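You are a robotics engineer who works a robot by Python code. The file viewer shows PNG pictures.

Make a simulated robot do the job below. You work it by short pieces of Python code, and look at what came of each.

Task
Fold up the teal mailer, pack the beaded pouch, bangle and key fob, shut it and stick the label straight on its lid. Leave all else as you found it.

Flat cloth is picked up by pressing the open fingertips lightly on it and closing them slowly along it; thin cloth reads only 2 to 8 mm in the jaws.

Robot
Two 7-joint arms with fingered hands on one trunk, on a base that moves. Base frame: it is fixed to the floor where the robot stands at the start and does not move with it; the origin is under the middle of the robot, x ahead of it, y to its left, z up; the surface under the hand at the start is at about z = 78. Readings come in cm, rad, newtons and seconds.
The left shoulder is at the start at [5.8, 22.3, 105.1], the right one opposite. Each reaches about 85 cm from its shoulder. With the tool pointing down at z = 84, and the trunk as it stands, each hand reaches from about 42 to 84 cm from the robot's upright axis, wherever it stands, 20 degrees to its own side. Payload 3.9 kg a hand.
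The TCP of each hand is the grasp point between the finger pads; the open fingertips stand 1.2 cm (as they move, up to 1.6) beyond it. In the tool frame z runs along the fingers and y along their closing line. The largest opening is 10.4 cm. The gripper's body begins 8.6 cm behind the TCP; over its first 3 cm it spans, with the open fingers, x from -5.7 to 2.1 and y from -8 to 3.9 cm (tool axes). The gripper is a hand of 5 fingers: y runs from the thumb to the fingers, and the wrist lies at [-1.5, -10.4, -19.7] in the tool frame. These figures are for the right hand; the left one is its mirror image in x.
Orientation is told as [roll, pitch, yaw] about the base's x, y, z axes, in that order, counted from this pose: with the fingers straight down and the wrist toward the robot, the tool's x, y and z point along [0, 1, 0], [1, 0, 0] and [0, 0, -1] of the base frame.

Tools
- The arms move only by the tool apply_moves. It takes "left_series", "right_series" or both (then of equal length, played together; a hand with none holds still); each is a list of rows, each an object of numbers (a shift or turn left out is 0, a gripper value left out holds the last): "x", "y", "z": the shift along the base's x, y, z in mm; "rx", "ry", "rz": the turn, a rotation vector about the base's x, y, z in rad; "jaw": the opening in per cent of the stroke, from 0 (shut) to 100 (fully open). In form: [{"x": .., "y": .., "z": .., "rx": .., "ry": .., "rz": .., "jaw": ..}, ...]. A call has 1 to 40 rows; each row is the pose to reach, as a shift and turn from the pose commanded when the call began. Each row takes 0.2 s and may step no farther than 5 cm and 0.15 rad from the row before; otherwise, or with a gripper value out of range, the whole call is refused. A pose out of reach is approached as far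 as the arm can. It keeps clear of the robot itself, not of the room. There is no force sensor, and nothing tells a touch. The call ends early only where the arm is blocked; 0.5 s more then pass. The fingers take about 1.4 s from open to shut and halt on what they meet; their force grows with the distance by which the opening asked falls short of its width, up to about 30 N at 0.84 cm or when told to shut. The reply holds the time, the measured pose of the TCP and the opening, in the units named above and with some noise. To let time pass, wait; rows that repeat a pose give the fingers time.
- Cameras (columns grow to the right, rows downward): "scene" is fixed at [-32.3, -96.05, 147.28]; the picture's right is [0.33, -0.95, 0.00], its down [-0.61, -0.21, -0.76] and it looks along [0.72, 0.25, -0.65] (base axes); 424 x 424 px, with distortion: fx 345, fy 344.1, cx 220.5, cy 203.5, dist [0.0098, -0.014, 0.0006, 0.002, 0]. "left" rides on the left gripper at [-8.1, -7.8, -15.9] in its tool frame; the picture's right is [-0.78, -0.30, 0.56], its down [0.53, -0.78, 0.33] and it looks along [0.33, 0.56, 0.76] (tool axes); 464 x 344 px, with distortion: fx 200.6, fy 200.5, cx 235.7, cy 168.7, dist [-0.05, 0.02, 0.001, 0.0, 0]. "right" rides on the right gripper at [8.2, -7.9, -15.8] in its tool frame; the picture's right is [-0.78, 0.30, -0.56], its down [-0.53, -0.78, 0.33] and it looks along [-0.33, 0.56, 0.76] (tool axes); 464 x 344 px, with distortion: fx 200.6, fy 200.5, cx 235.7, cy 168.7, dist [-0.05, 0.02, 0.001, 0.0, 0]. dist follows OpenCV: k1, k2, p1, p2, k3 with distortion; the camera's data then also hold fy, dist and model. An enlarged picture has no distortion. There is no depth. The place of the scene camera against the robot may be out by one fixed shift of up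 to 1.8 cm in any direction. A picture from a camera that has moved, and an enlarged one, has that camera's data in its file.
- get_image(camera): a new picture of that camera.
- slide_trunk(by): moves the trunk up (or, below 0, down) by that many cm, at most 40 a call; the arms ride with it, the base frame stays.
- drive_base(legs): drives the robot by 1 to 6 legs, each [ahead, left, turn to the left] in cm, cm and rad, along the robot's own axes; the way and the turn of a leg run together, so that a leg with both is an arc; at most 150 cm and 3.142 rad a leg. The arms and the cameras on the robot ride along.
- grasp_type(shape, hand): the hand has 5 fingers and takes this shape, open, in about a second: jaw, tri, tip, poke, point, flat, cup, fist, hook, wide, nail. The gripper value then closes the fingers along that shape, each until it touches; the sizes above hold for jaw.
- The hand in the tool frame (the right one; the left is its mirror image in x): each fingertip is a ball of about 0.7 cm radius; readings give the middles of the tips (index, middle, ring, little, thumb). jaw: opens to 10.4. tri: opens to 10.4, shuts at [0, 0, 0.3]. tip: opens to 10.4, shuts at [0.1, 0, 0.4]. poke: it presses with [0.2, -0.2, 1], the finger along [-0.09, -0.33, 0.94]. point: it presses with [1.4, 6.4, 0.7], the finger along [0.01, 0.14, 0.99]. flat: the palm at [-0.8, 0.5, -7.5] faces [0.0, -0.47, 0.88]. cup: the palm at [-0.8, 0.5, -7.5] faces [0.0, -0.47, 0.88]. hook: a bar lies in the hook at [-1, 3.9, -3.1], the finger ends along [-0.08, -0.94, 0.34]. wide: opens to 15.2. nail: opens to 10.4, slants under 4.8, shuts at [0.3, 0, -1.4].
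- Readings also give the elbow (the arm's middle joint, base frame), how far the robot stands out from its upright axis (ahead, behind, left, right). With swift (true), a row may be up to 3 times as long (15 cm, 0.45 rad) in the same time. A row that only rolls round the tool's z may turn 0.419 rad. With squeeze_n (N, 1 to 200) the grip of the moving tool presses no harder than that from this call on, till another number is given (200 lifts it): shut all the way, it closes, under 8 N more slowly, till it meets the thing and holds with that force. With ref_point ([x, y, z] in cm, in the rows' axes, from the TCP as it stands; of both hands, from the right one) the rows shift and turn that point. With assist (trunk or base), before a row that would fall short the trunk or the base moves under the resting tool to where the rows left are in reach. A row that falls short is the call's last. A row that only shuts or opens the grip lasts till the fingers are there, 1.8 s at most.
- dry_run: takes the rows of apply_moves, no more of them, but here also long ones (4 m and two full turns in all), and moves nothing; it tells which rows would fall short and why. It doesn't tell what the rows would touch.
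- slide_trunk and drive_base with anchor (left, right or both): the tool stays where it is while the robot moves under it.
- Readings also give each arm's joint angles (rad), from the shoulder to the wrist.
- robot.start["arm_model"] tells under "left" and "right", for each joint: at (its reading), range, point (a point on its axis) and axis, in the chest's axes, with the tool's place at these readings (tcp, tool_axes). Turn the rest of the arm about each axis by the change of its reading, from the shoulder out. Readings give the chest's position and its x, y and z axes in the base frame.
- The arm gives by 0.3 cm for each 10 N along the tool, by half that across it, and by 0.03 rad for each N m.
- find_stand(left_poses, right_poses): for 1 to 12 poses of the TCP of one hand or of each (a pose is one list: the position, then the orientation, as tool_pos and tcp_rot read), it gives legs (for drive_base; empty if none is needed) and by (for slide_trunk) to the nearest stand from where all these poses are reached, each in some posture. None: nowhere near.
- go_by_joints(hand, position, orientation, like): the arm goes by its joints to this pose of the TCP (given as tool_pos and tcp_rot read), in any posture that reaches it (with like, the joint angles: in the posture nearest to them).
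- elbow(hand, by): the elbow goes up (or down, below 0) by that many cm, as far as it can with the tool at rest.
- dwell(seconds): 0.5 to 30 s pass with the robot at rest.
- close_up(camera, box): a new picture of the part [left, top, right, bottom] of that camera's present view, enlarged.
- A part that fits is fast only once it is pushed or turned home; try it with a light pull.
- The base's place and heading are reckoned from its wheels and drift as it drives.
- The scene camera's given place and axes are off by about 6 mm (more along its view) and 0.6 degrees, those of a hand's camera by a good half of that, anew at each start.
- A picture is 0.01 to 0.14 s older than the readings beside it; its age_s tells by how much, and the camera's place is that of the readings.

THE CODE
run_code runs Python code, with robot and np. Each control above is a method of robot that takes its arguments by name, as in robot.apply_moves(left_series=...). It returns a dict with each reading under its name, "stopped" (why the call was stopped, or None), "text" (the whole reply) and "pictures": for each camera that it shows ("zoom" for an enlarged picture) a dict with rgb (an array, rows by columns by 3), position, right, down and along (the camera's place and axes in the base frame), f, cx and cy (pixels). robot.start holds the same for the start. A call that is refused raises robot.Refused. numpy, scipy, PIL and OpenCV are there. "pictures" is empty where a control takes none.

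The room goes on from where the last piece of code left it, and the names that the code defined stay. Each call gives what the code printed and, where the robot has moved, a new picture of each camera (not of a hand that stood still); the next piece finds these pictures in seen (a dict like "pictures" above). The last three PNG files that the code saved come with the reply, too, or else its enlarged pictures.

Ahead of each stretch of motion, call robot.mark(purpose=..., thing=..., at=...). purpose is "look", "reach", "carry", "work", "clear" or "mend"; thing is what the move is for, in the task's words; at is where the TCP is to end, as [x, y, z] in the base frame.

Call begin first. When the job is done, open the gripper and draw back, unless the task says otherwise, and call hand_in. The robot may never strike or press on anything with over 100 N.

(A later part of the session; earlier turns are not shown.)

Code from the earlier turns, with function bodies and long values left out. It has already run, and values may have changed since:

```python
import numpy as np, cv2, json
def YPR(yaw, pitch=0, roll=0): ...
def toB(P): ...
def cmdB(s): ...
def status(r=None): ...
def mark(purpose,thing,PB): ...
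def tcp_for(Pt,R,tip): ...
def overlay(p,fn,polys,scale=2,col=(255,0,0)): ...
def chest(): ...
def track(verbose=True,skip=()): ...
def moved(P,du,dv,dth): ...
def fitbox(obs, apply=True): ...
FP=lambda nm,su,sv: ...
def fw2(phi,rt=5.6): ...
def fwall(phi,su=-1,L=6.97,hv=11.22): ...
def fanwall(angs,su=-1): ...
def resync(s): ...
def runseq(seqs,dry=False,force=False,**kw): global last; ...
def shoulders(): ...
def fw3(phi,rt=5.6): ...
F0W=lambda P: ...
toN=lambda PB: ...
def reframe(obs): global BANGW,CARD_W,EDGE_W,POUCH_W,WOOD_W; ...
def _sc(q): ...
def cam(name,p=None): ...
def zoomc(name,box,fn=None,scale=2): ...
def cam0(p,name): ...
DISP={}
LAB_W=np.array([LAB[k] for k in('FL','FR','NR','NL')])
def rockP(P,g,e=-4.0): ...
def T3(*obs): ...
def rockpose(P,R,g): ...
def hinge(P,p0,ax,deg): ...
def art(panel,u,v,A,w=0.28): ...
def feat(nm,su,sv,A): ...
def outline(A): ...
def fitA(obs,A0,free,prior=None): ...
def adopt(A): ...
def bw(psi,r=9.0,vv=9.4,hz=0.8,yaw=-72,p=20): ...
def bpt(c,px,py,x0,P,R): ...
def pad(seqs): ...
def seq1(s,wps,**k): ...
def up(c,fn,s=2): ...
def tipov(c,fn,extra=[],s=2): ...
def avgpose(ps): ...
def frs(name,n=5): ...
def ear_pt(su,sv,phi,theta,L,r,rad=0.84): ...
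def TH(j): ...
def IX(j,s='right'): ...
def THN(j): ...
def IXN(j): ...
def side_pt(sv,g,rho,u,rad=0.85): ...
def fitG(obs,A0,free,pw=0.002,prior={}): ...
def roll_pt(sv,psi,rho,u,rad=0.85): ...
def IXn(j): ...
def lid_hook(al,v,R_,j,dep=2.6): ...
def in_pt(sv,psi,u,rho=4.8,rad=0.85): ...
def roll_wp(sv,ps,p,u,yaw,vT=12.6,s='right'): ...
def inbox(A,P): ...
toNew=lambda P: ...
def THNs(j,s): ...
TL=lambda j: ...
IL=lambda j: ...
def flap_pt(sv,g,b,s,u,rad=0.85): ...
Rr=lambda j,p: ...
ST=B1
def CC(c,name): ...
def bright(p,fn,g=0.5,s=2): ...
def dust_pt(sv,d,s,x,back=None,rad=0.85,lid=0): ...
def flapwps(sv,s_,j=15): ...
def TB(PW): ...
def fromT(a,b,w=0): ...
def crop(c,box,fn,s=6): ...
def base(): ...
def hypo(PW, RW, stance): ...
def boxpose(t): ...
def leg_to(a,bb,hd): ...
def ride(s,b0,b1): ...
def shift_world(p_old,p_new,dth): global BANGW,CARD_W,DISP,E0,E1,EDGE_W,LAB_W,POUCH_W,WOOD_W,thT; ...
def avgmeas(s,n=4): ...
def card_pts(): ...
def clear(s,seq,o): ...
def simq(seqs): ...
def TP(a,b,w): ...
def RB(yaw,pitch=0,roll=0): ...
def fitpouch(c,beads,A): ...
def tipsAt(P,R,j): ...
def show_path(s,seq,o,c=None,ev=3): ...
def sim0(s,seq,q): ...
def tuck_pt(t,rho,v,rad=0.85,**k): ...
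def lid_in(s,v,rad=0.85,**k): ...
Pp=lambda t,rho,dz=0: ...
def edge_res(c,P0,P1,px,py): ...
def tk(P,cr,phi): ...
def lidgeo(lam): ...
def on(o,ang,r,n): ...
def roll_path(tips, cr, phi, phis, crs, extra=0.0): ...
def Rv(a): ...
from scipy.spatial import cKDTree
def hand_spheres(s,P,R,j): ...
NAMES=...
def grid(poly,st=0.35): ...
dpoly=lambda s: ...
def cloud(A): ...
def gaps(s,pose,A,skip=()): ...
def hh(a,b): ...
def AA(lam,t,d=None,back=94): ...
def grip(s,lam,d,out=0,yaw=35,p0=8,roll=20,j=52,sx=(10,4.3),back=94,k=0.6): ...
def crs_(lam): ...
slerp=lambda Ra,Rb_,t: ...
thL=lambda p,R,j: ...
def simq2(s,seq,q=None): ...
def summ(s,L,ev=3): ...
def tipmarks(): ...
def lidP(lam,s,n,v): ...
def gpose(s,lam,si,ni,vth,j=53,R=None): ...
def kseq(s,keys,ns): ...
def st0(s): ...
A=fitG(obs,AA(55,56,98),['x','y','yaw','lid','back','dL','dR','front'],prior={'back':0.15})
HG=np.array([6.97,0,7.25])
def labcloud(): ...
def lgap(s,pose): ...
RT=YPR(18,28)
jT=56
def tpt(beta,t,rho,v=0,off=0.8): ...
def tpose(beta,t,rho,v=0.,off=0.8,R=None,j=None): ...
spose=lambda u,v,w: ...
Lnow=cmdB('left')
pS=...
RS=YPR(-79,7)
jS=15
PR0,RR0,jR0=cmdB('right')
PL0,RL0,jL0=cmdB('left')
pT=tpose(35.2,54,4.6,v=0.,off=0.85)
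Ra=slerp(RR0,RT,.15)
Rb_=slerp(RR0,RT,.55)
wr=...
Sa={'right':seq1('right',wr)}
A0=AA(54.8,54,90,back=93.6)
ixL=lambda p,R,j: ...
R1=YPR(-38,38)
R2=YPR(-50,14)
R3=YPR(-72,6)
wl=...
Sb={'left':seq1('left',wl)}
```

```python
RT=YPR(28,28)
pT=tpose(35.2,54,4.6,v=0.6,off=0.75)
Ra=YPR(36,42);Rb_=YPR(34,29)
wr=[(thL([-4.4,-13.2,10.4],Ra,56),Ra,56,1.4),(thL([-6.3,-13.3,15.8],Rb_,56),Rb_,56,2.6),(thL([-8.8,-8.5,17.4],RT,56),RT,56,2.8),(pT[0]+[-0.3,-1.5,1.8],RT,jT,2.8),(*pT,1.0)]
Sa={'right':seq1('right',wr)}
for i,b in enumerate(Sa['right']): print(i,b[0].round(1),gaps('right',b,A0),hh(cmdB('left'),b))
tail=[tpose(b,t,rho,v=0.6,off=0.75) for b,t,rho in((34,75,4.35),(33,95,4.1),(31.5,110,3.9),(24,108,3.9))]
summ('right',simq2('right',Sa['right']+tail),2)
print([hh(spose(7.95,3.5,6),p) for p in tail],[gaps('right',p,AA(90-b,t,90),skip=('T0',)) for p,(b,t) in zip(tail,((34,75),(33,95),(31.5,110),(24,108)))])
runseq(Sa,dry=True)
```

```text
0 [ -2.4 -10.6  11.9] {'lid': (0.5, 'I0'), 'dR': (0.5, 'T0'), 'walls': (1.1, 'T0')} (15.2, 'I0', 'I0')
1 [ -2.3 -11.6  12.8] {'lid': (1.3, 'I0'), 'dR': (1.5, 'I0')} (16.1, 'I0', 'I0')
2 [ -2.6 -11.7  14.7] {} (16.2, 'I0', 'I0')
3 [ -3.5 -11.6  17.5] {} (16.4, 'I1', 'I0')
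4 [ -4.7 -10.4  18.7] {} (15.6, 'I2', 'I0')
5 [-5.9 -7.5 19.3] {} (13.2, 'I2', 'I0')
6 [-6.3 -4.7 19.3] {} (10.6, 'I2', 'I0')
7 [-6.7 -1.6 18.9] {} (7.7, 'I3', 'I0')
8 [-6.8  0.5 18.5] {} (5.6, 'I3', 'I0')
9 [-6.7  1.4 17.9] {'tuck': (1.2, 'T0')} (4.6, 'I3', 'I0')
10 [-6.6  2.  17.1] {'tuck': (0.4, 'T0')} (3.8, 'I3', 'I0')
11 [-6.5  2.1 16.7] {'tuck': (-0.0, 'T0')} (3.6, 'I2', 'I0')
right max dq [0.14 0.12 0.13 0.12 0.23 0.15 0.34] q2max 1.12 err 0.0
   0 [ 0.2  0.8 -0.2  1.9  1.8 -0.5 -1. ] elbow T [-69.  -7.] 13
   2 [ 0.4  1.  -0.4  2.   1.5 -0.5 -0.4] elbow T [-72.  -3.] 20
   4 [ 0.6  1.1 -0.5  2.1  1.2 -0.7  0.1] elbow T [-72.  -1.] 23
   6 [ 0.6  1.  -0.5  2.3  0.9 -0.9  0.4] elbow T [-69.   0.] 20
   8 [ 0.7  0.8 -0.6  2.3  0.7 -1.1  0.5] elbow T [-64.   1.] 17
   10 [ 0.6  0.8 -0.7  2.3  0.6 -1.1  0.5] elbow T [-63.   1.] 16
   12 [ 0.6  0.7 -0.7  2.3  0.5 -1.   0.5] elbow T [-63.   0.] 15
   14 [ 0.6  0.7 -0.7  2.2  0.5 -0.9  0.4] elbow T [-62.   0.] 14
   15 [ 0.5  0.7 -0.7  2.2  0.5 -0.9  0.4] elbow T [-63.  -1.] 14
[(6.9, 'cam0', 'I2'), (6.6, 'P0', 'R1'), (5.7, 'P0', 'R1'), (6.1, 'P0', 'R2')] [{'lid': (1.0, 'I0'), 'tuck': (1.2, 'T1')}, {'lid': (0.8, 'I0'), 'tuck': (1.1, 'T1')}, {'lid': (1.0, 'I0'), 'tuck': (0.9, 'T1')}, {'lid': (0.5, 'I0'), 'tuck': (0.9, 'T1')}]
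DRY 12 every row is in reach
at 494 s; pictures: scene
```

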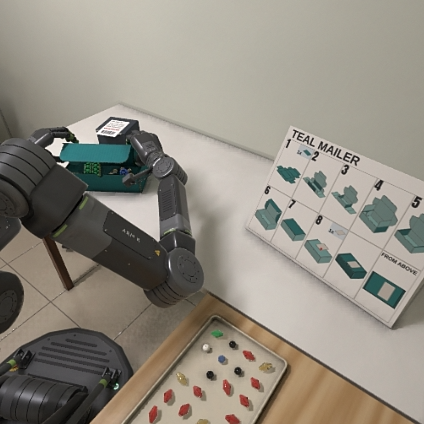

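```python
Sa['left']=[(PL0+[0,0.55,0],RL0,jL0)]+[(PL0+[0,1.0,0],RL0,jL0)]*(len(Sa['right'])-1)
mark('reach','tuck flap of the teal mailer',pT[0])
r=runseq(Sa);status()
zs=zoomc('scene',[40,50,200,210],'zs0.png')
cL=frs('left');cR=frs('right')
overlay(zs,'zs.png',outline(A0));overlay(cL,'c1.png',outline(A0));overlay(cR,'c2.png',outline(A0))
```

```text
t 496.8 stopped None
left jaw tcpB [-2.72 10.72 12.12] meas-cmd [-0.14 -0.07  0.28] rot [0.003, 0.002, 0.003] open 4.81 elbowB [-28.  54.  11.] q [ 0.52  0.63 -1.03  2.16 -0.55 -0.74  1.24]
   tips tool [[-0.61, 3.11, 0.41], [1.08, 3.15, 0.41], [2.73, 3.15, 0.0], [4.26, 3.39, -1.2], [0.02, -3.18, 0.39]] 
   tipsB [[-1.2, 8.94, 14.3], [-0.19, 10.3, 14.28], [0.52, 11.82, 14.5], [0.8, 13.54, 15.4], [-4.13, 11.67, 9.41]]
right jaw tcpB [-6.5   2.21 16.47] meas-cmd [-0.02  0.13 -0.18] rot [-0.002, -0.002, 0.002] open 5.82 elbowB [-39. -29.  15.] q [ 0.61  0.72 -0.64  2.34  0.57 -1.07  0.48]
   tips tool [[0.58, 3.63, 0.37], [-1.08, 3.59, 0.42], [-2.82, 3.6, 0.04], [-4.33, 3.85, -1.2], [0.02, -3.69, 0.36]] 
   tipsB [[-3.79, 4.32, 17.85], [-3.02, 2.85, 17.8], [-2.35, 1.24, 18.14], [-1.96, -0.26, 19.36], [-9.23, 0.77, 14.42]]
left pos sd [0. 0. 0.] ang sd [0. 0. 0.]
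right pos sd [0. 0. 0.] ang sd [0. 0. 0.]
at 497 s; pictures: scene, right, left, zs.png, c1.png, c2.png
```

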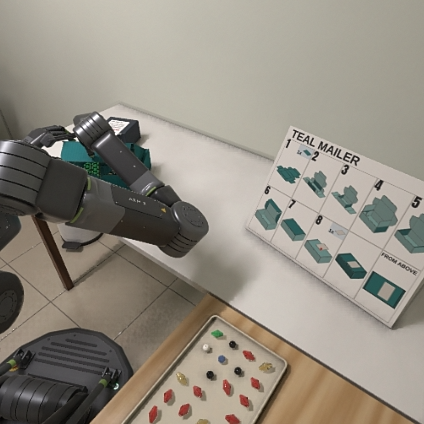

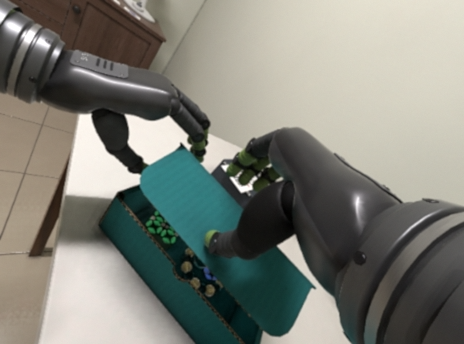

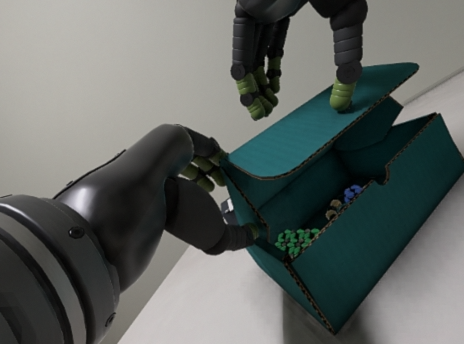

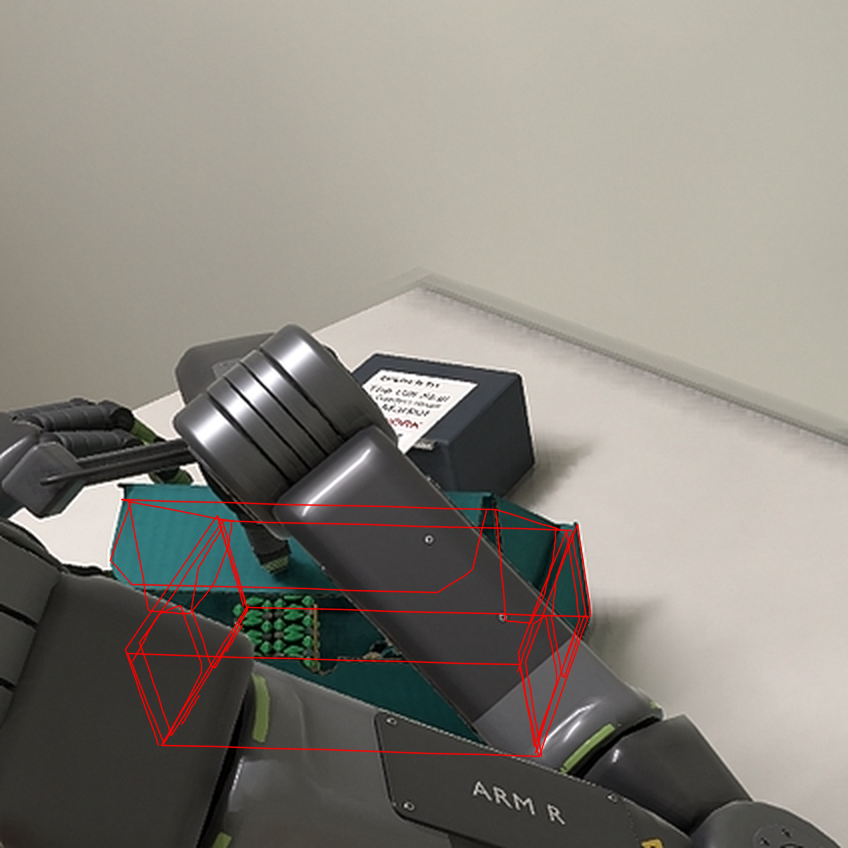

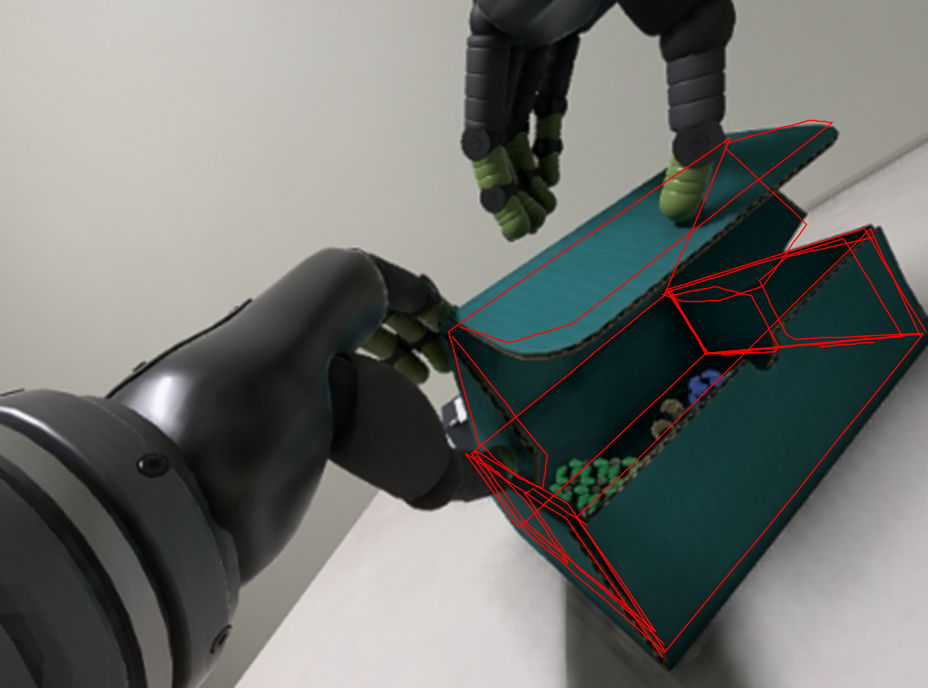

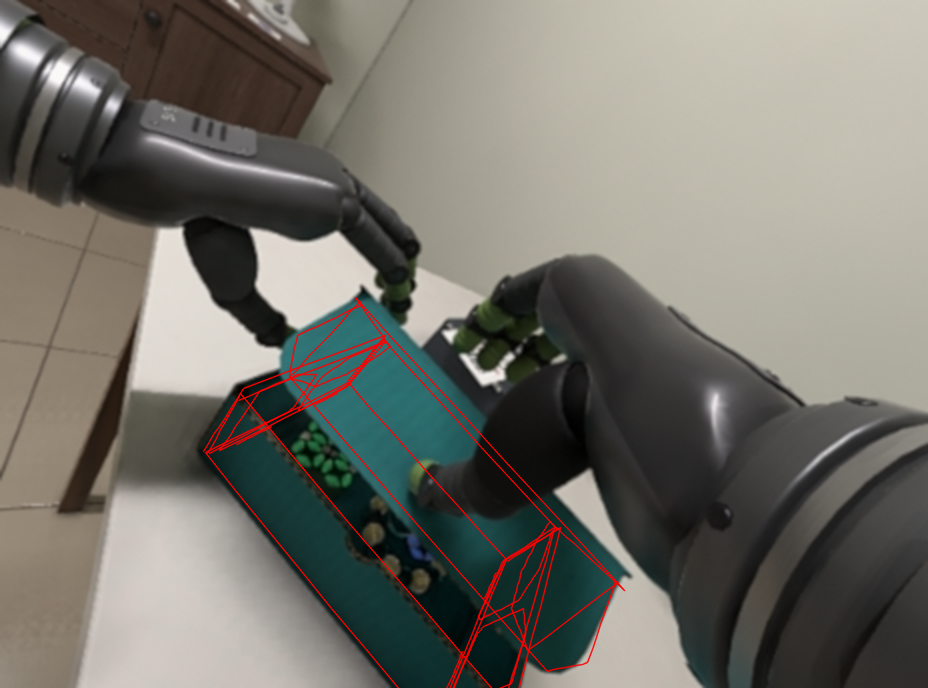

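```python
wl=[(ixL([-0.3,11.4,16.3],R1,50),R1,50,1.5),(ixL([5.0,10.8,15.5],R2,34),R2,34,2.6),(ixL([8.6,6.0,11.5],R3,18),R3,18,2.6),(ixL([8.55,3.5,7.4],RS,jS),RS,jS,1.8),(ixL([8.3,3.5,6.2],RS,jS),RS,jS,0.8),(ixL([8.05,3.5,6.0],RS,jS),RS,jS,0.5)]
Sb={'left':seq1('left',wl)}
A1=AA(53,62,90,back=92)
for i,a in enumerate(Sb['left']): print(i,a[0].round(1),gaps('left',a,A1),lgap('left',a)[0],hh(a,pT))
summ('left',simq2('left',Sb['left']),4)
runseq(Sb,dry=True)
```

```text
0 [-2.6 11.6 12.5] {'lid': (0.2, 'I0'), 'dL': (0.5, 'I0')} (16.7, 'R0') (5.0, 'I2', 'I0')
1 [-2.4 12.9 13.7] {'lid': (1.2, 'I0'), 'dL': (1.3, 'I0')} (17.2, 'R0') (6.0, 'I2', 'I1')
2 [-2.2 13.6 14.5] {} (17.3, 'R0') (6.4, 'I2', 'I1')
3 [-1.5 13.6 14.8] {} (16.6, 'R0') (6.5, 'I2', 'I1')
4 [ 0.  13.5 15. ] {} (15.2, 'R0') (7.1, 'I3', 'I2')
5 [ 1.9 13.3 15.2] {} (13.6, 'R0') (8.1, 'I4', 'I2')
6 [ 3.7 13.1 15.3] {} (12.1, 'R0') (9.2, 'I4', 'I2')
7 [ 5.4 12.3 14.9] {} (10.4, 'R0') (9.6, 'P0', 'I2')
8 [ 7.1 10.5 13.8] {} (8.0, 'R0') (9.6, 'P0', 'I2')
9 [ 8.4  8.6 12.4] {} (6.0, 'R0') (9.5, 'cam0', 'I4')
10 [ 8.7  7.2 11.1] {} (4.6, 'R0') (8.6, 'cam0', 'I4')
11 [8.8 5.9 9.4] {'lid': (1.3, 'T0'), 'back': (1.4, 'T0')} (3.2, 'L0') (7.6, 'cam0', 'I3')
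12 [8.8 5.2 7.9] {'lid': (0.5, 'T0'), 'back': (0.5, 'T0')} (1.9, 'L0') (7.1, 'cam0', 'I2')
13 [8.8 5.1 6.9] {'lid': (0.2, 'T1'), 'back': (0.2, 'T1')} (1.4, 'L0') (7.0, 'cam0', 'I2')
14 [8.6 5.1 6.3] {'lid': (-0.1, 'T1'), 'dL': (1.4, 'T2'), 'back': (-0.2, 'T1')} (1.4, 'L0') (6.9, 'cam0', 'I2')
15 [8.4 5.1 6.2] {'lid': (-0.3, 'T1'), 'dL': (1.3, 'T2'), 'back': (-0.3, 'T1')} (1.6, 'L0') (6.8, 'cam0', 'I2')
left max dq [0.14 0.11 0.05 0.19 0.25 0.07 0.26] q2max 0.77 err 0.0
   0 [ 0.6  0.7 -1.   2.2 -0.4 -0.8  1.2] elbow T [ 13. -36.] 13
   4 [ 1.1  0.8 -1.2  2.1  0.5 -0.9  0.8] elbow T [ 19. -31.] 23
   8 [ 1.4  0.5 -1.3  1.5  1.3 -0.8  0. ] elbow T [ 16. -22.] 29
   12 [ 1.3  0.3 -1.3  1.1  1.6 -0.9 -0.6] elbow T [ 10. -16.] 27
   15 [ 1.3  0.3 -1.3  1.1  1.6 -0.9 -0.6] elbow T [ 10. -16.] 26
DRY 16 every row is in reach
at 497 s; pictures: scene
```

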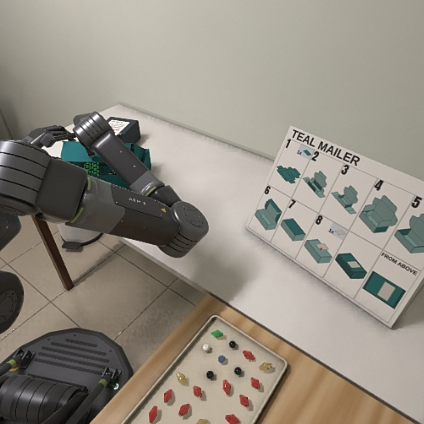

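```python
mark('reach','back wall of the teal mailer',Sb['left'][-1][0])
r=runseq(Sb);status()
zs=zoomc('scene',[40,50,200,210],'zs0.png')
cL=frs('left');cR=frs('right')
overlay(zs,'zs.png',outline(A1));overlay(cL,'c1.png',outline(A1));overlay(cR,'c2.png',outline(A1))
```

```text
t 501.2 stopped None
left jaw tcpB [8.21 5.22 6.26] meas-cmd [-0.14  0.12  0.08] rot [0.002, -0.002, 0.0] open 1.6 elbowB [-13.  41.  25.] q [ 1.28  0.3  -1.27  1.13  1.57 -0.91 -0.59]
   tips tool [[-0.56, 1.49, 0.48], [0.99, 1.5, 0.42], [2.7, 1.47, 0.0], [4.3, 1.79, -1.2], [0.02, -1.54, 0.29]] 
   tipsB [[7.96, 3.6, 5.97], [9.48, 3.9, 6.03], [11.14, 4.3, 6.45], [12.74, 4.44, 7.68], [7.95, 6.69, 5.79]]
right jaw tcpB [-6.56  2.15 16.52] meas-cmd [-0.08  0.06 -0.13] rot [-0.002, -0.002, 0.0] open 5.8 elbowB [-39. -29.  15.] q [ 0.61  0.72 -0.64  2.33  0.56 -1.07  0.48]
   tips tool [[0.58, 3.63, 0.37], [-1.08, 3.59, 0.42], [-2.82, 3.6, 0.04], [-4.33, 3.85, -1.2], [0.02, -3.69, 0.36]] 
   tipsB [[-3.85, 4.25, 17.9], [-3.08, 2.78, 17.84], [-2.41, 1.16, 18.19], [-2.02, -0.34, 19.4], [-9.29, 0.71, 14.47]]
left pos sd [0. 0. 0.] ang sd [0. 0. 0.]
right pos sd [0. 0. 0.] ang sd [0. 0. 0.]
at 501 s; pictures: scene, left, zs.png, c1.png, c2.png
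```

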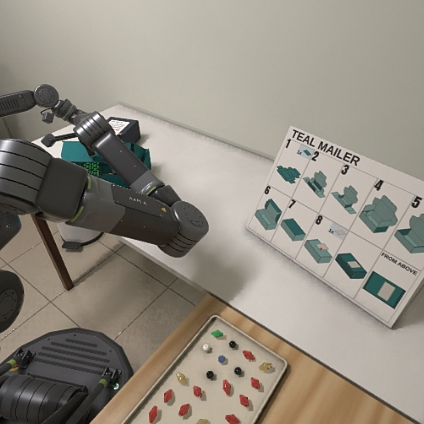

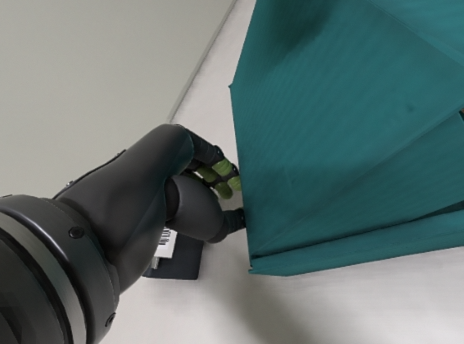

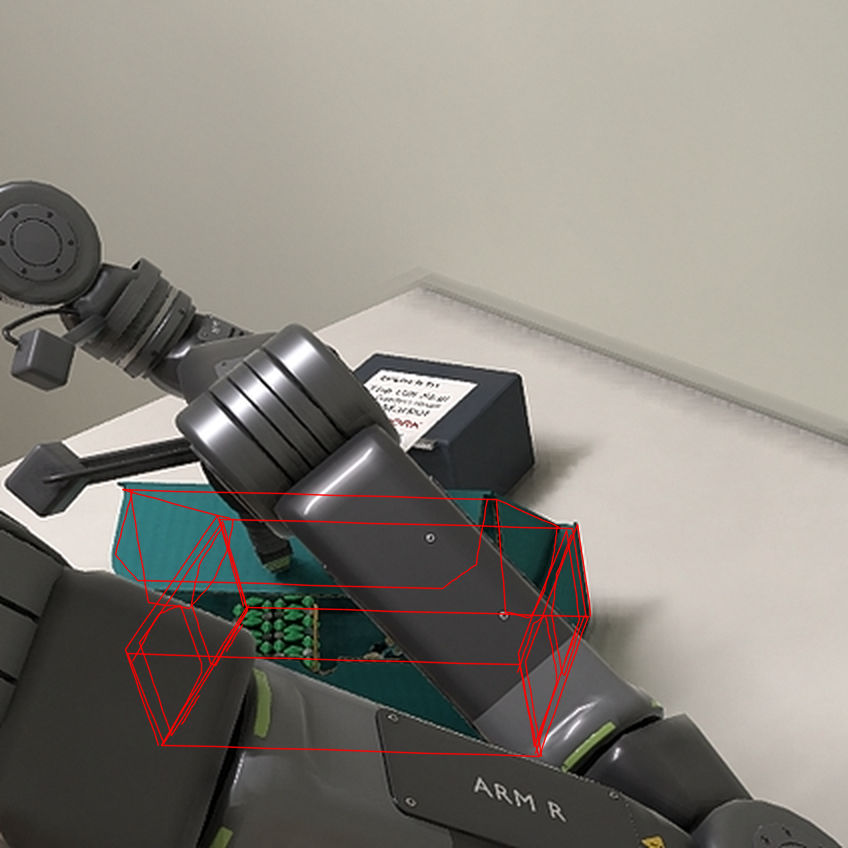

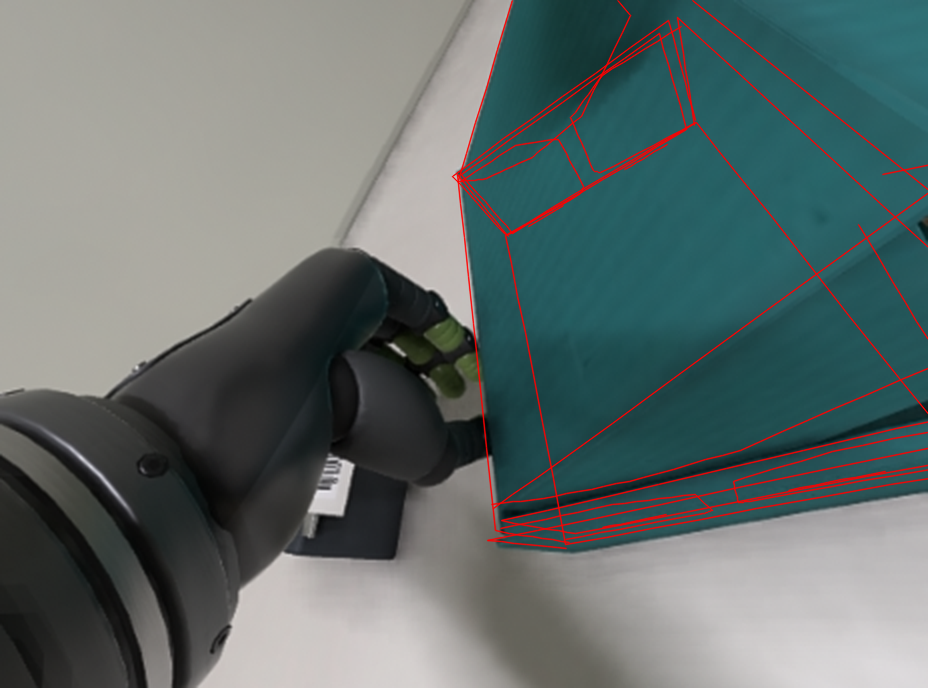

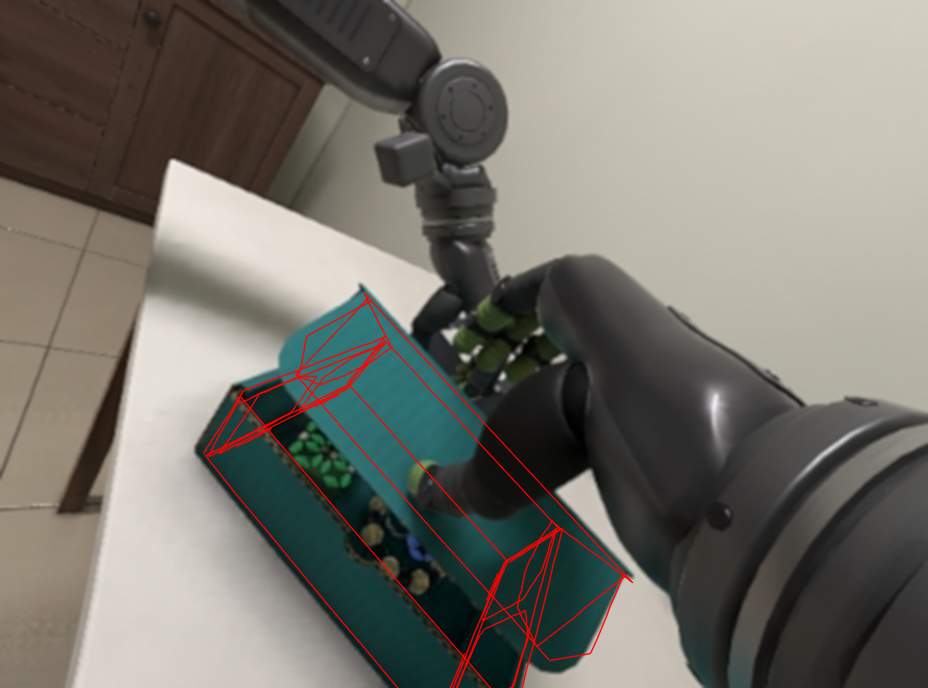

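```python
HG=np.array([7.0,0,7.28])
def tseq(keys,ns,v=0.8,off=0.75):
    out=[]
    for a,b,n in zip(keys[:-1],keys[1:],ns):
        for i in range(1,n+1):
            k=np.array(a)+(np.array(b)-np.array(a))*i/n;out.append(tpose(*k,v=v,off=off))
    return out
print(tpt(37,60,4.7,0,.75),cmdB('right')[0]+RT@TH(jT))
KT=[(37,60,4.7),(35,76,4.45),(33.5,94,4.2),(32,108,4.0)]
Sc={'right':tseq(KT,[3,4,4])}
for p in Sc['right']: print((p[0]+RT@TH(jT)).round(2))
mark('work','tuck flap of the teal mailer',Sc['right'][-1][0])
r=runseq(Sc);status()
zs=zoomc('scene',[40,50,200,210],'zs0.png')
cL=frs('left');cR=frs('right');A2=AA(58,108,90,back=93)
overlay(zs,'zs.png',outline(A2));overlay(cL,'c1.png',outline(A2));overlay(cR,'c2.png',outline(A2))
```

```text
[-9.    0.   14.71] [-9.27  0.6  14.69]
[-8.88  0.8  14.14]
[-8.72  0.8  13.6 ]
[-8.52  0.8  13.1 ]
[-8.32  0.8  12.75]
[-8.1   0.8  12.43]
[-7.86  0.8  12.13]
[-7.6   0.8  11.86]
[-7.41  0.8  11.65]
[-7.2   0.8  11.46]
[-6.99  0.8  11.29]
[-6.78  0.8  11.13]
t 503.9 stopped None
left jaw tcpB [8.2  5.22 6.28] meas-cmd [-0.15  0.12  0.1 ] rot [0.002, -0.002, 0.0] open 1.84 elbowB [-13.  41.  25.] q [ 1.28  0.3  -1.27  1.13  1.57 -0.91 -0.59]
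   tips tool [[-0.56, 1.49, 0.48], [0.99, 1.5, 0.42], [2.7, 1.47, 0.0], [4.3, 1.79, -1.2], [0.02, -1.59, 0.1]] 
   tipsB [[7.95, 3.61, 5.99], [9.47, 3.9, 6.05], [11.13, 4.31, 6.47], [12.73, 4.44, 7.7], [7.92, 6.76, 5.99]]
right jaw tcpB [-3.99  2.43 12.91] meas-cmd [-0.    0.15 -0.18] rot [-0.002, -0.0, 0.002] open 6.02 elbowB [-39. -28.  14.] q [ 0.58  0.68 -0.68  2.22  0.52 -0.96  0.43]
   tips tool [[0.58, 3.63, 0.37], [-1.08, 3.59, 0.42], [-2.82, 3.6, 0.04], [-4.33, 3.85, -1.2], [-0.01, -3.66, 0.42]] 
   tipsB [[-1.28, 4.54, 14.29], [-0.51, 3.07, 14.23], [0.16, 1.45, 14.57], [0.55, -0.05, 15.79], [-6.66, 0.99, 10.83]]
left pos sd [0. 0. 0.] ang sd [0. 0. 0.]
right pos sd [0. 0. 0.] ang sd [0. 0. 0.]
at 504 s; pictures: scene, right, zs.png, c1.png, c2.png
```

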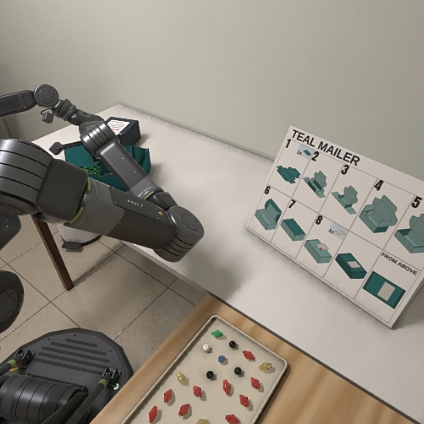

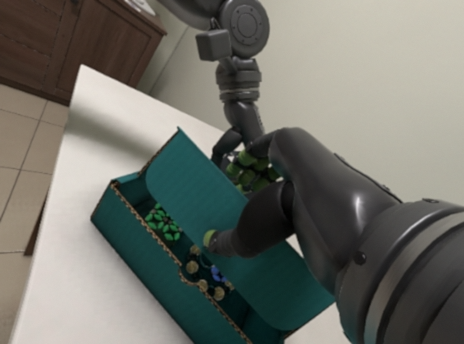

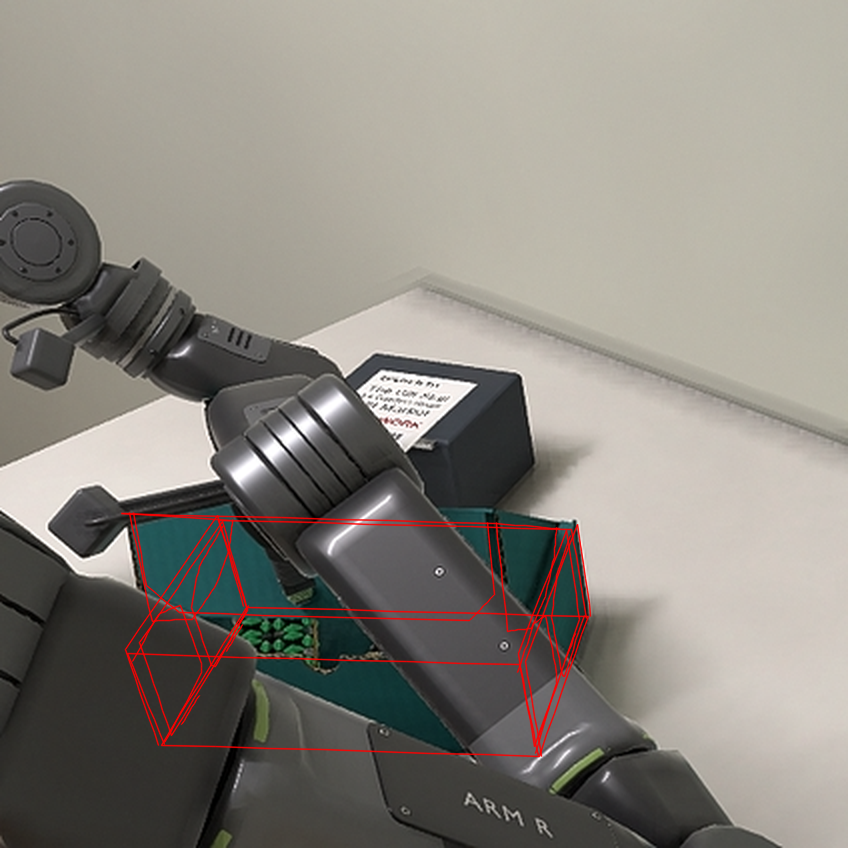

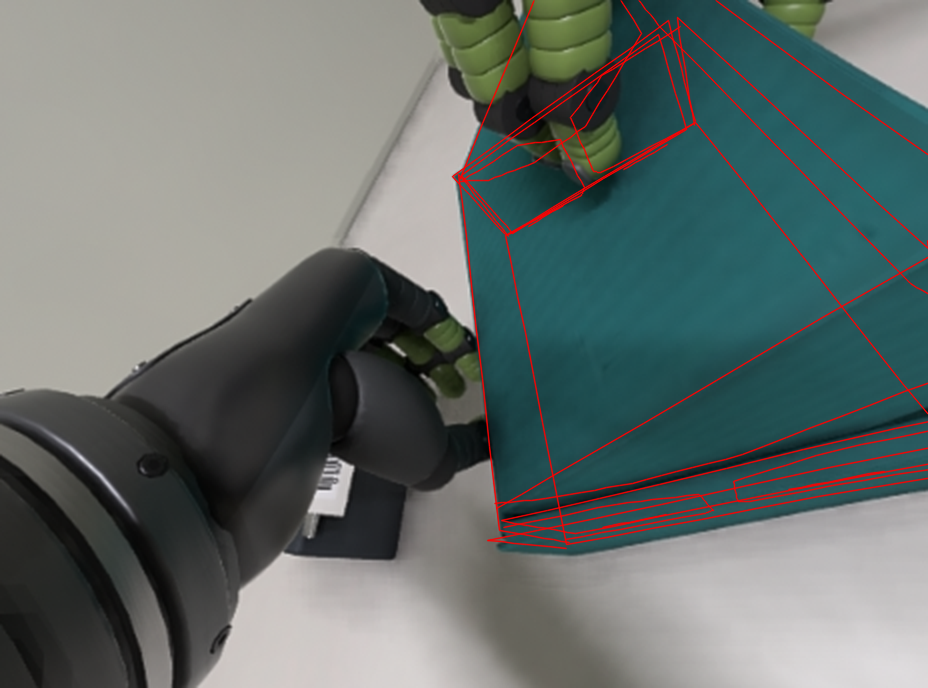

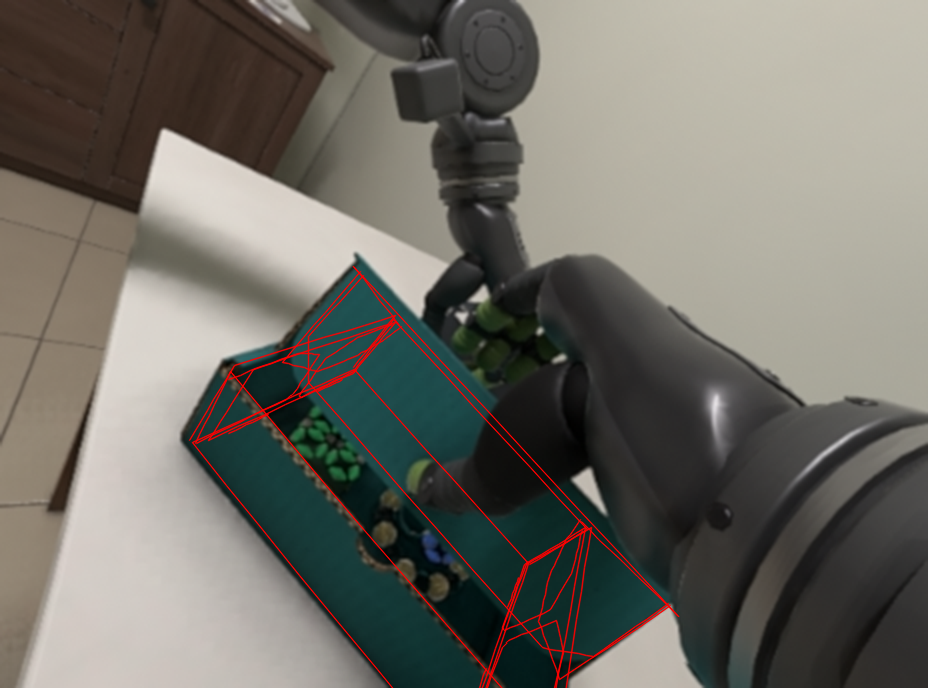

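```python
Sd={'right':tseq([(32,108,4.0),(27,108,4.0),(22.5,106,4.0)],[3,3])}
for p in Sd['right']: print((p[0]+RT@TH(jT)).round(2),(p[0]+RT@IX(jT)).round(2))
mark('work','tuck flap of the teal mailer',Sd['right'][-1][0])
r=runseq(Sd);status()
zs=zoomc('scene',[40,50,200,210],'zs0.png')
cL=frs('left');cR=frs('right');A2=AA(67,106,90,back=93)
overlay(zs,'zs.png',outline(A2));overlay(cR,'c2.png',outline(A2));z=zoomc('right',[70,130,270,330],'c1.png')
```

```text
[-6.89  0.8  10.73] [-1.41  4.39 14.06]
[-6.98  0.8  10.32] [-1.5   4.39 13.66]
[-7.06  0.8   9.92] [-1.59  4.39 13.25]
[-7.17  0.8   9.56] [-1.69  4.39 12.89]
[-7.27  0.8   9.2 ] [-1.79  4.39 12.54]
[-7.36  0.8   8.84] [-1.89  4.39 12.18]
t 505.7 stopped None
left jaw tcpB [8.17 5.21 6.32] meas-cmd [-0.18  0.11  0.14] rot [-0.0, -0.003, -0.001] open 1.57 elbowB [-13.  41.  25.] q [ 1.28  0.3  -1.27  1.13  1.57 -0.91 -0.59]
   tips tool [[-0.56, 1.49, 0.48], [0.99, 1.5, 0.42], [2.7, 1.47, 0.0], [4.3, 1.79, -1.2], [0.01, -1.7, 0.35]] 
   tipsB [[7.91, 3.6, 6.03], [9.43, 3.89, 6.09], [11.1, 4.29, 6.51], [12.7, 4.43, 7.75], [7.87, 6.83, 5.77]]
right jaw tcpB [-4.6   2.36 10.85] meas-cmd [-0.03  0.07  0.05] rot [0.0, -0.002, 0.003] open 5.97 elbowB [-40. -28.  12.] q [ 0.51  0.69 -0.69  2.2   0.47 -0.9   0.42]
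   tips tool [[0.6, 3.65, 0.38], [-1.08, 3.59, 0.42], [-2.82, 3.6, 0.04], [-4.33, 3.85, -1.2], [0.02, -3.75, 0.28]] 
   tipsB [[-1.89, 4.49, 12.24], [-1.13, 2.99, 12.18], [-0.46, 1.38, 12.52], [-0.07, -0.12, 13.73], [-7.41, 0.87, 8.84]]
left pos sd [0. 0. 0.] ang sd [0. 0. 0.]
right pos sd [0. 0. 0.] ang sd [0. 0. 0.]
at 506 s; pictures: scene, right, zs.png, c2.png, c1.png
```

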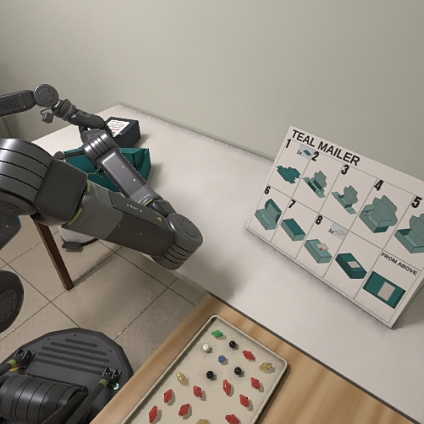

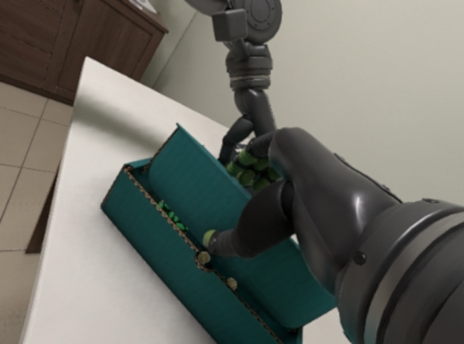

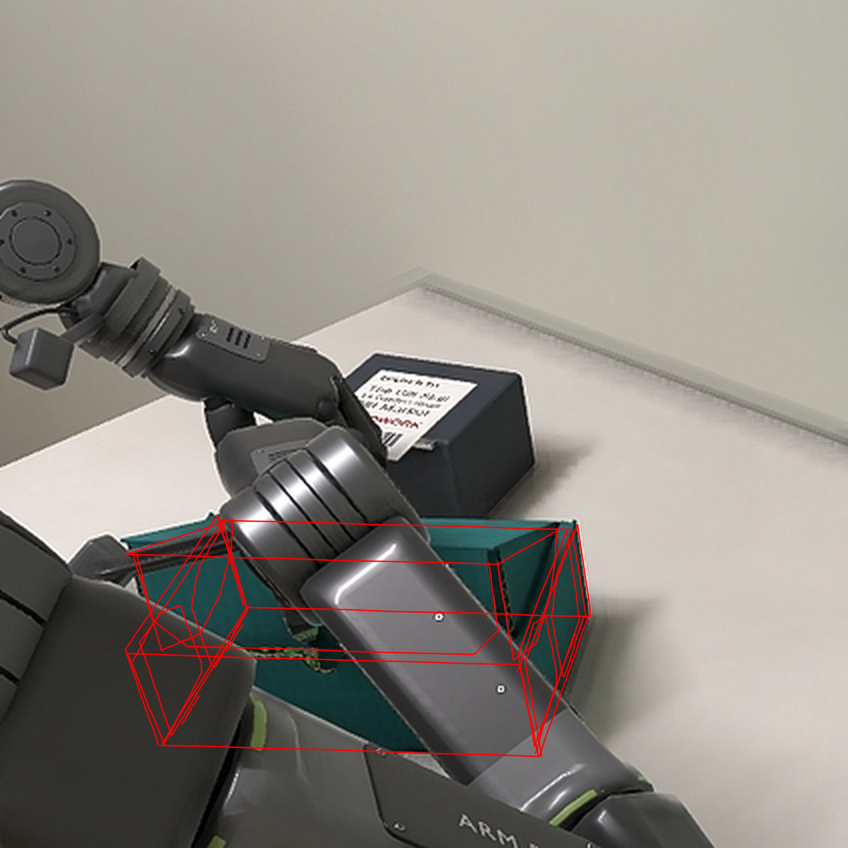

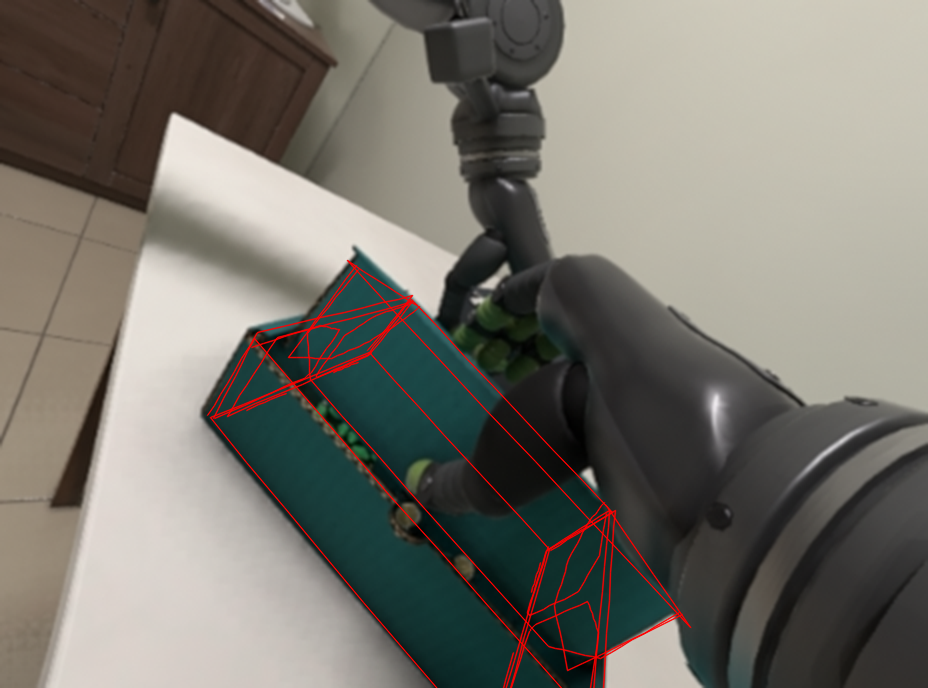

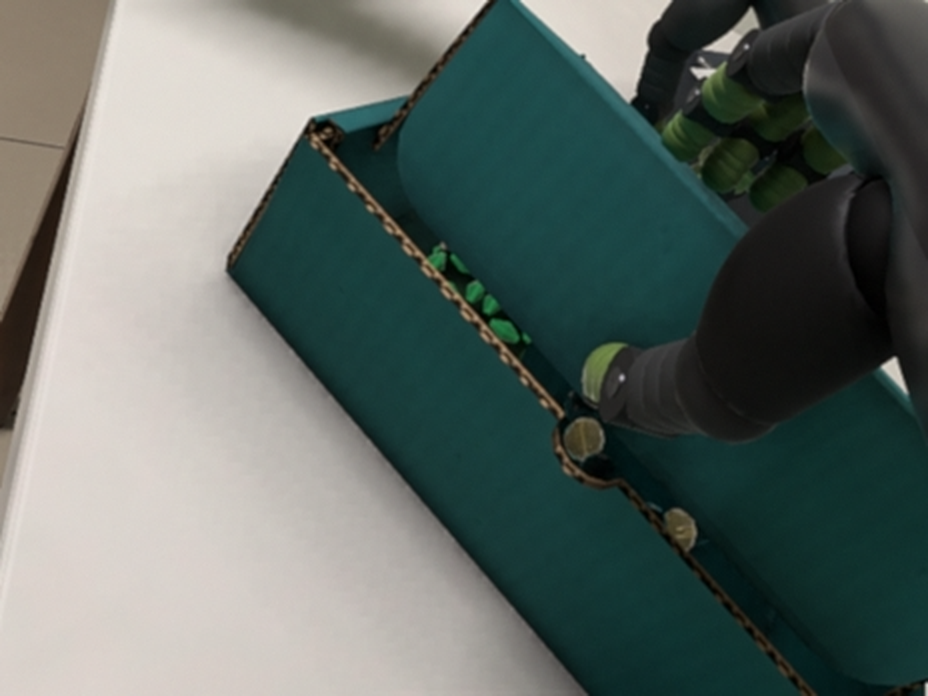

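```python
P0,_,_=cmdB('right');ix0=P0+RT@IX(jT)
offs=[(-0.05,-0.3),(-0.12,-0.6),(-0.5,-0.75),(-1.2,-0.8),(-1.9,-0.9),(-2.3,-1.4),(-2.6,-2.1),(-2.8,-2.8),(-2.95,-3.5),(-3.0,-4.0),(-3.0,-4.3)]
Se={'right':[(P0+[a,0,b],RT,jT) for a,b in offs]}
for p in Se['right']:
    ix=p[0]+RT@IX(jT);d=(ix-HG)[[0,2]];b=np.degrees(np.arctan2(d[1],-d[0])-np.arcsin(0.62/np.hypot(*d)))
    print((p[0]+RT@TH(jT)).round(2),ix.round(2),'beta',round(b,1),gaps('right',p,AA(90-b,95,90),skip=('I0','M0')),hh(cmdB('left'),p))
summ('right',simq2('right',Se['right']),5)
```

```text
[-7.41  0.8   8.54] [-1.94  4.39 11.88] beta 23.7 {'lid': (0.8, 'R0'), 'tuck': (-0.6, 'T0'), 'front': (0.7, 'T0')} (6.4, 'P0', 'R2')
[-7.48  0.8   8.24] [-2.01  4.39 11.58] beta 21.9 {'lid': (0.7, 'R0'), 'tuck': (-0.7, 'T0'), 'front': (0.4, 'T0')} (6.5, 'P0', 'R2')
[-7.86  0.8   8.09] [-2.39  4.39 11.43] beta 20.4 {'lid': (0.7, 'R0'), 'tuck': (-0.5, 'T0'), 'front': (0.1, 'T0')} (6.9, 'P0', 'R2')
[-8.56  0.8   8.04] [-3.09  4.39 11.38] beta 18.8 {'lid': (0.6, 'R0'), 'tuck': (0.2, 'T0'), 'front': (0.2, 'T0')} (7.5, 'P0', 'R2')
[-9.26  0.8   7.94] [-3.79  4.39 11.28] beta 17.2 {'lid': (0.6, 'R0'), 'tuck': (1.0, 'T0'), 'front': (0.7, 'T0')} (8.2, 'P0', 'R2')
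[-9.66  0.8   7.44] [-4.19  4.39 10.78] beta 14.3 {'lid': (0.5, 'R0'), 'tuck': (1.4, 'T0'), 'front': (0.9, 'T0')} (8.6, 'P0', 'R2')
[-9.96  0.8   6.74] [-4.49  4.39 10.08] beta 10.7 {'lid': (0.4, 'R0'), 'front': (1.2, 'T0')} (9.1, 'P0', 'R2')
[-10.16   0.8    6.04] [-4.69  4.39  9.38] beta 7.2 {'lid': (0.4, 'R0'), 'front': (1.4, 'T0')} (9.4, 'P0', 'R2')
[-10.31   0.8    5.34] [-4.84  4.39  8.68] beta 3.7 {'lid': (0.3, 'R0')} (9.8, 'P0', 'R2')
[-10.36   0.8    4.84] [-4.89  4.39  8.18] beta 1.3 {'lid': (0.2, 'R0')} (10.0, 'P0', 'L2')
[-10.36   0.8    4.54] [-4.89  4.39  7.88] beta -0.1 {'lid': (0.2, 'R0')} (10.1, 'P0', 'L2')
right max dq [0.02 0.01 0.   0.02 0.02 0.02 0.01] q2max 0.73 err 0.0
   0 [ 0.5  0.7 -0.7  2.2  0.5 -0.9  0.4] elbow T [-63.  -2.] 13
   5 [ 0.4  0.7 -0.7  2.3  0.4 -0.9  0.4] elbow T [-64.  -3.] 13
   10 [ 0.3  0.7 -0.7  2.2  0.4 -0.8  0.4] elbow T [-65.  -5.] 12
at 506 s; pictures: none, as the robot has not moved
```

```python
offs=[(-0.05,-0.3),(-0.12,-0.58),(-0.5,-0.65),(-1.2,-0.7),(-1.9,-0.85),(-2.3,-1.4),(-2.6,-2.1),(-2.8,-2.8),(-2.95,-3.5),(-3.0,-4.0),(-3.0,-4.3)]
Se={'right':[(P0+[a,0,b],RT,jT) for a,b in offs]}
mark('work','lid of the teal mailer',Se['right'][-1][0])
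r=runseq(Se);status()
zs=zoomc('scene',[40,70,200,230],'zs0.png')
cL=frs('left');cR=frs('right');A2=AA(90,92,90,back=92)
overlay(zs,'zs.png',[]);overlay(cR,'c2.png',outline(A2));overlay(cL,'c1.png',[])
```

```text
t 508.3 stopped None
left jaw tcpB [8.   5.33 6.43] meas-cmd [-0.35  0.23  0.25] rot [0.001, -0.005, 0.001] open 1.57 elbowB [-13.  41.  25.] q [ 1.27  0.3  -1.27  1.13  1.57 -0.91 -0.59]
   tips tool [[-0.56, 1.49, 0.48], [0.99, 1.5, 0.42], [2.7, 1.47, 0.0], [4.3, 1.79, -1.2], [0.01, -1.7, 0.35]] 
   tipsB [[7.74, 3.72, 6.14], [9.26, 4.01, 6.2], [10.93, 4.42, 6.63], [12.52, 4.56, 7.86], [7.69, 6.95, 5.88]]
right jaw tcpB [-7.56  2.18  8.68] meas-cmd [ 0.02 -0.1   2.18] rot [-0.005, -0.028, 0.002] open 5.21 elbowB [-44. -28.  12.] q [ 0.38  0.73 -0.68  2.26  0.37 -0.83  0.44]
   tips tool [[0.58, 4.04, 0.52], [-1.16, 3.97, 0.51], [-2.85, 3.03, 0.02], [-4.26, 3.16, -1.21], [-0.43, -1.67, -0.07]] 
   tipsB [[-4.51, 4.5, 10.2], [-3.75, 2.93, 10.2], [-3.89, 0.94, 10.2], [-3.66, -0.51, 11.36], [-8.66, 1.09, 7.94]]
left pos sd [0. 0. 0.] ang sd [0. 0. 0.]
right pos sd [0. 0. 0.] ang sd [0. 0. 0.]
at 508 s; pictures: scene, right, zs.png, c2.png, c1.png
```

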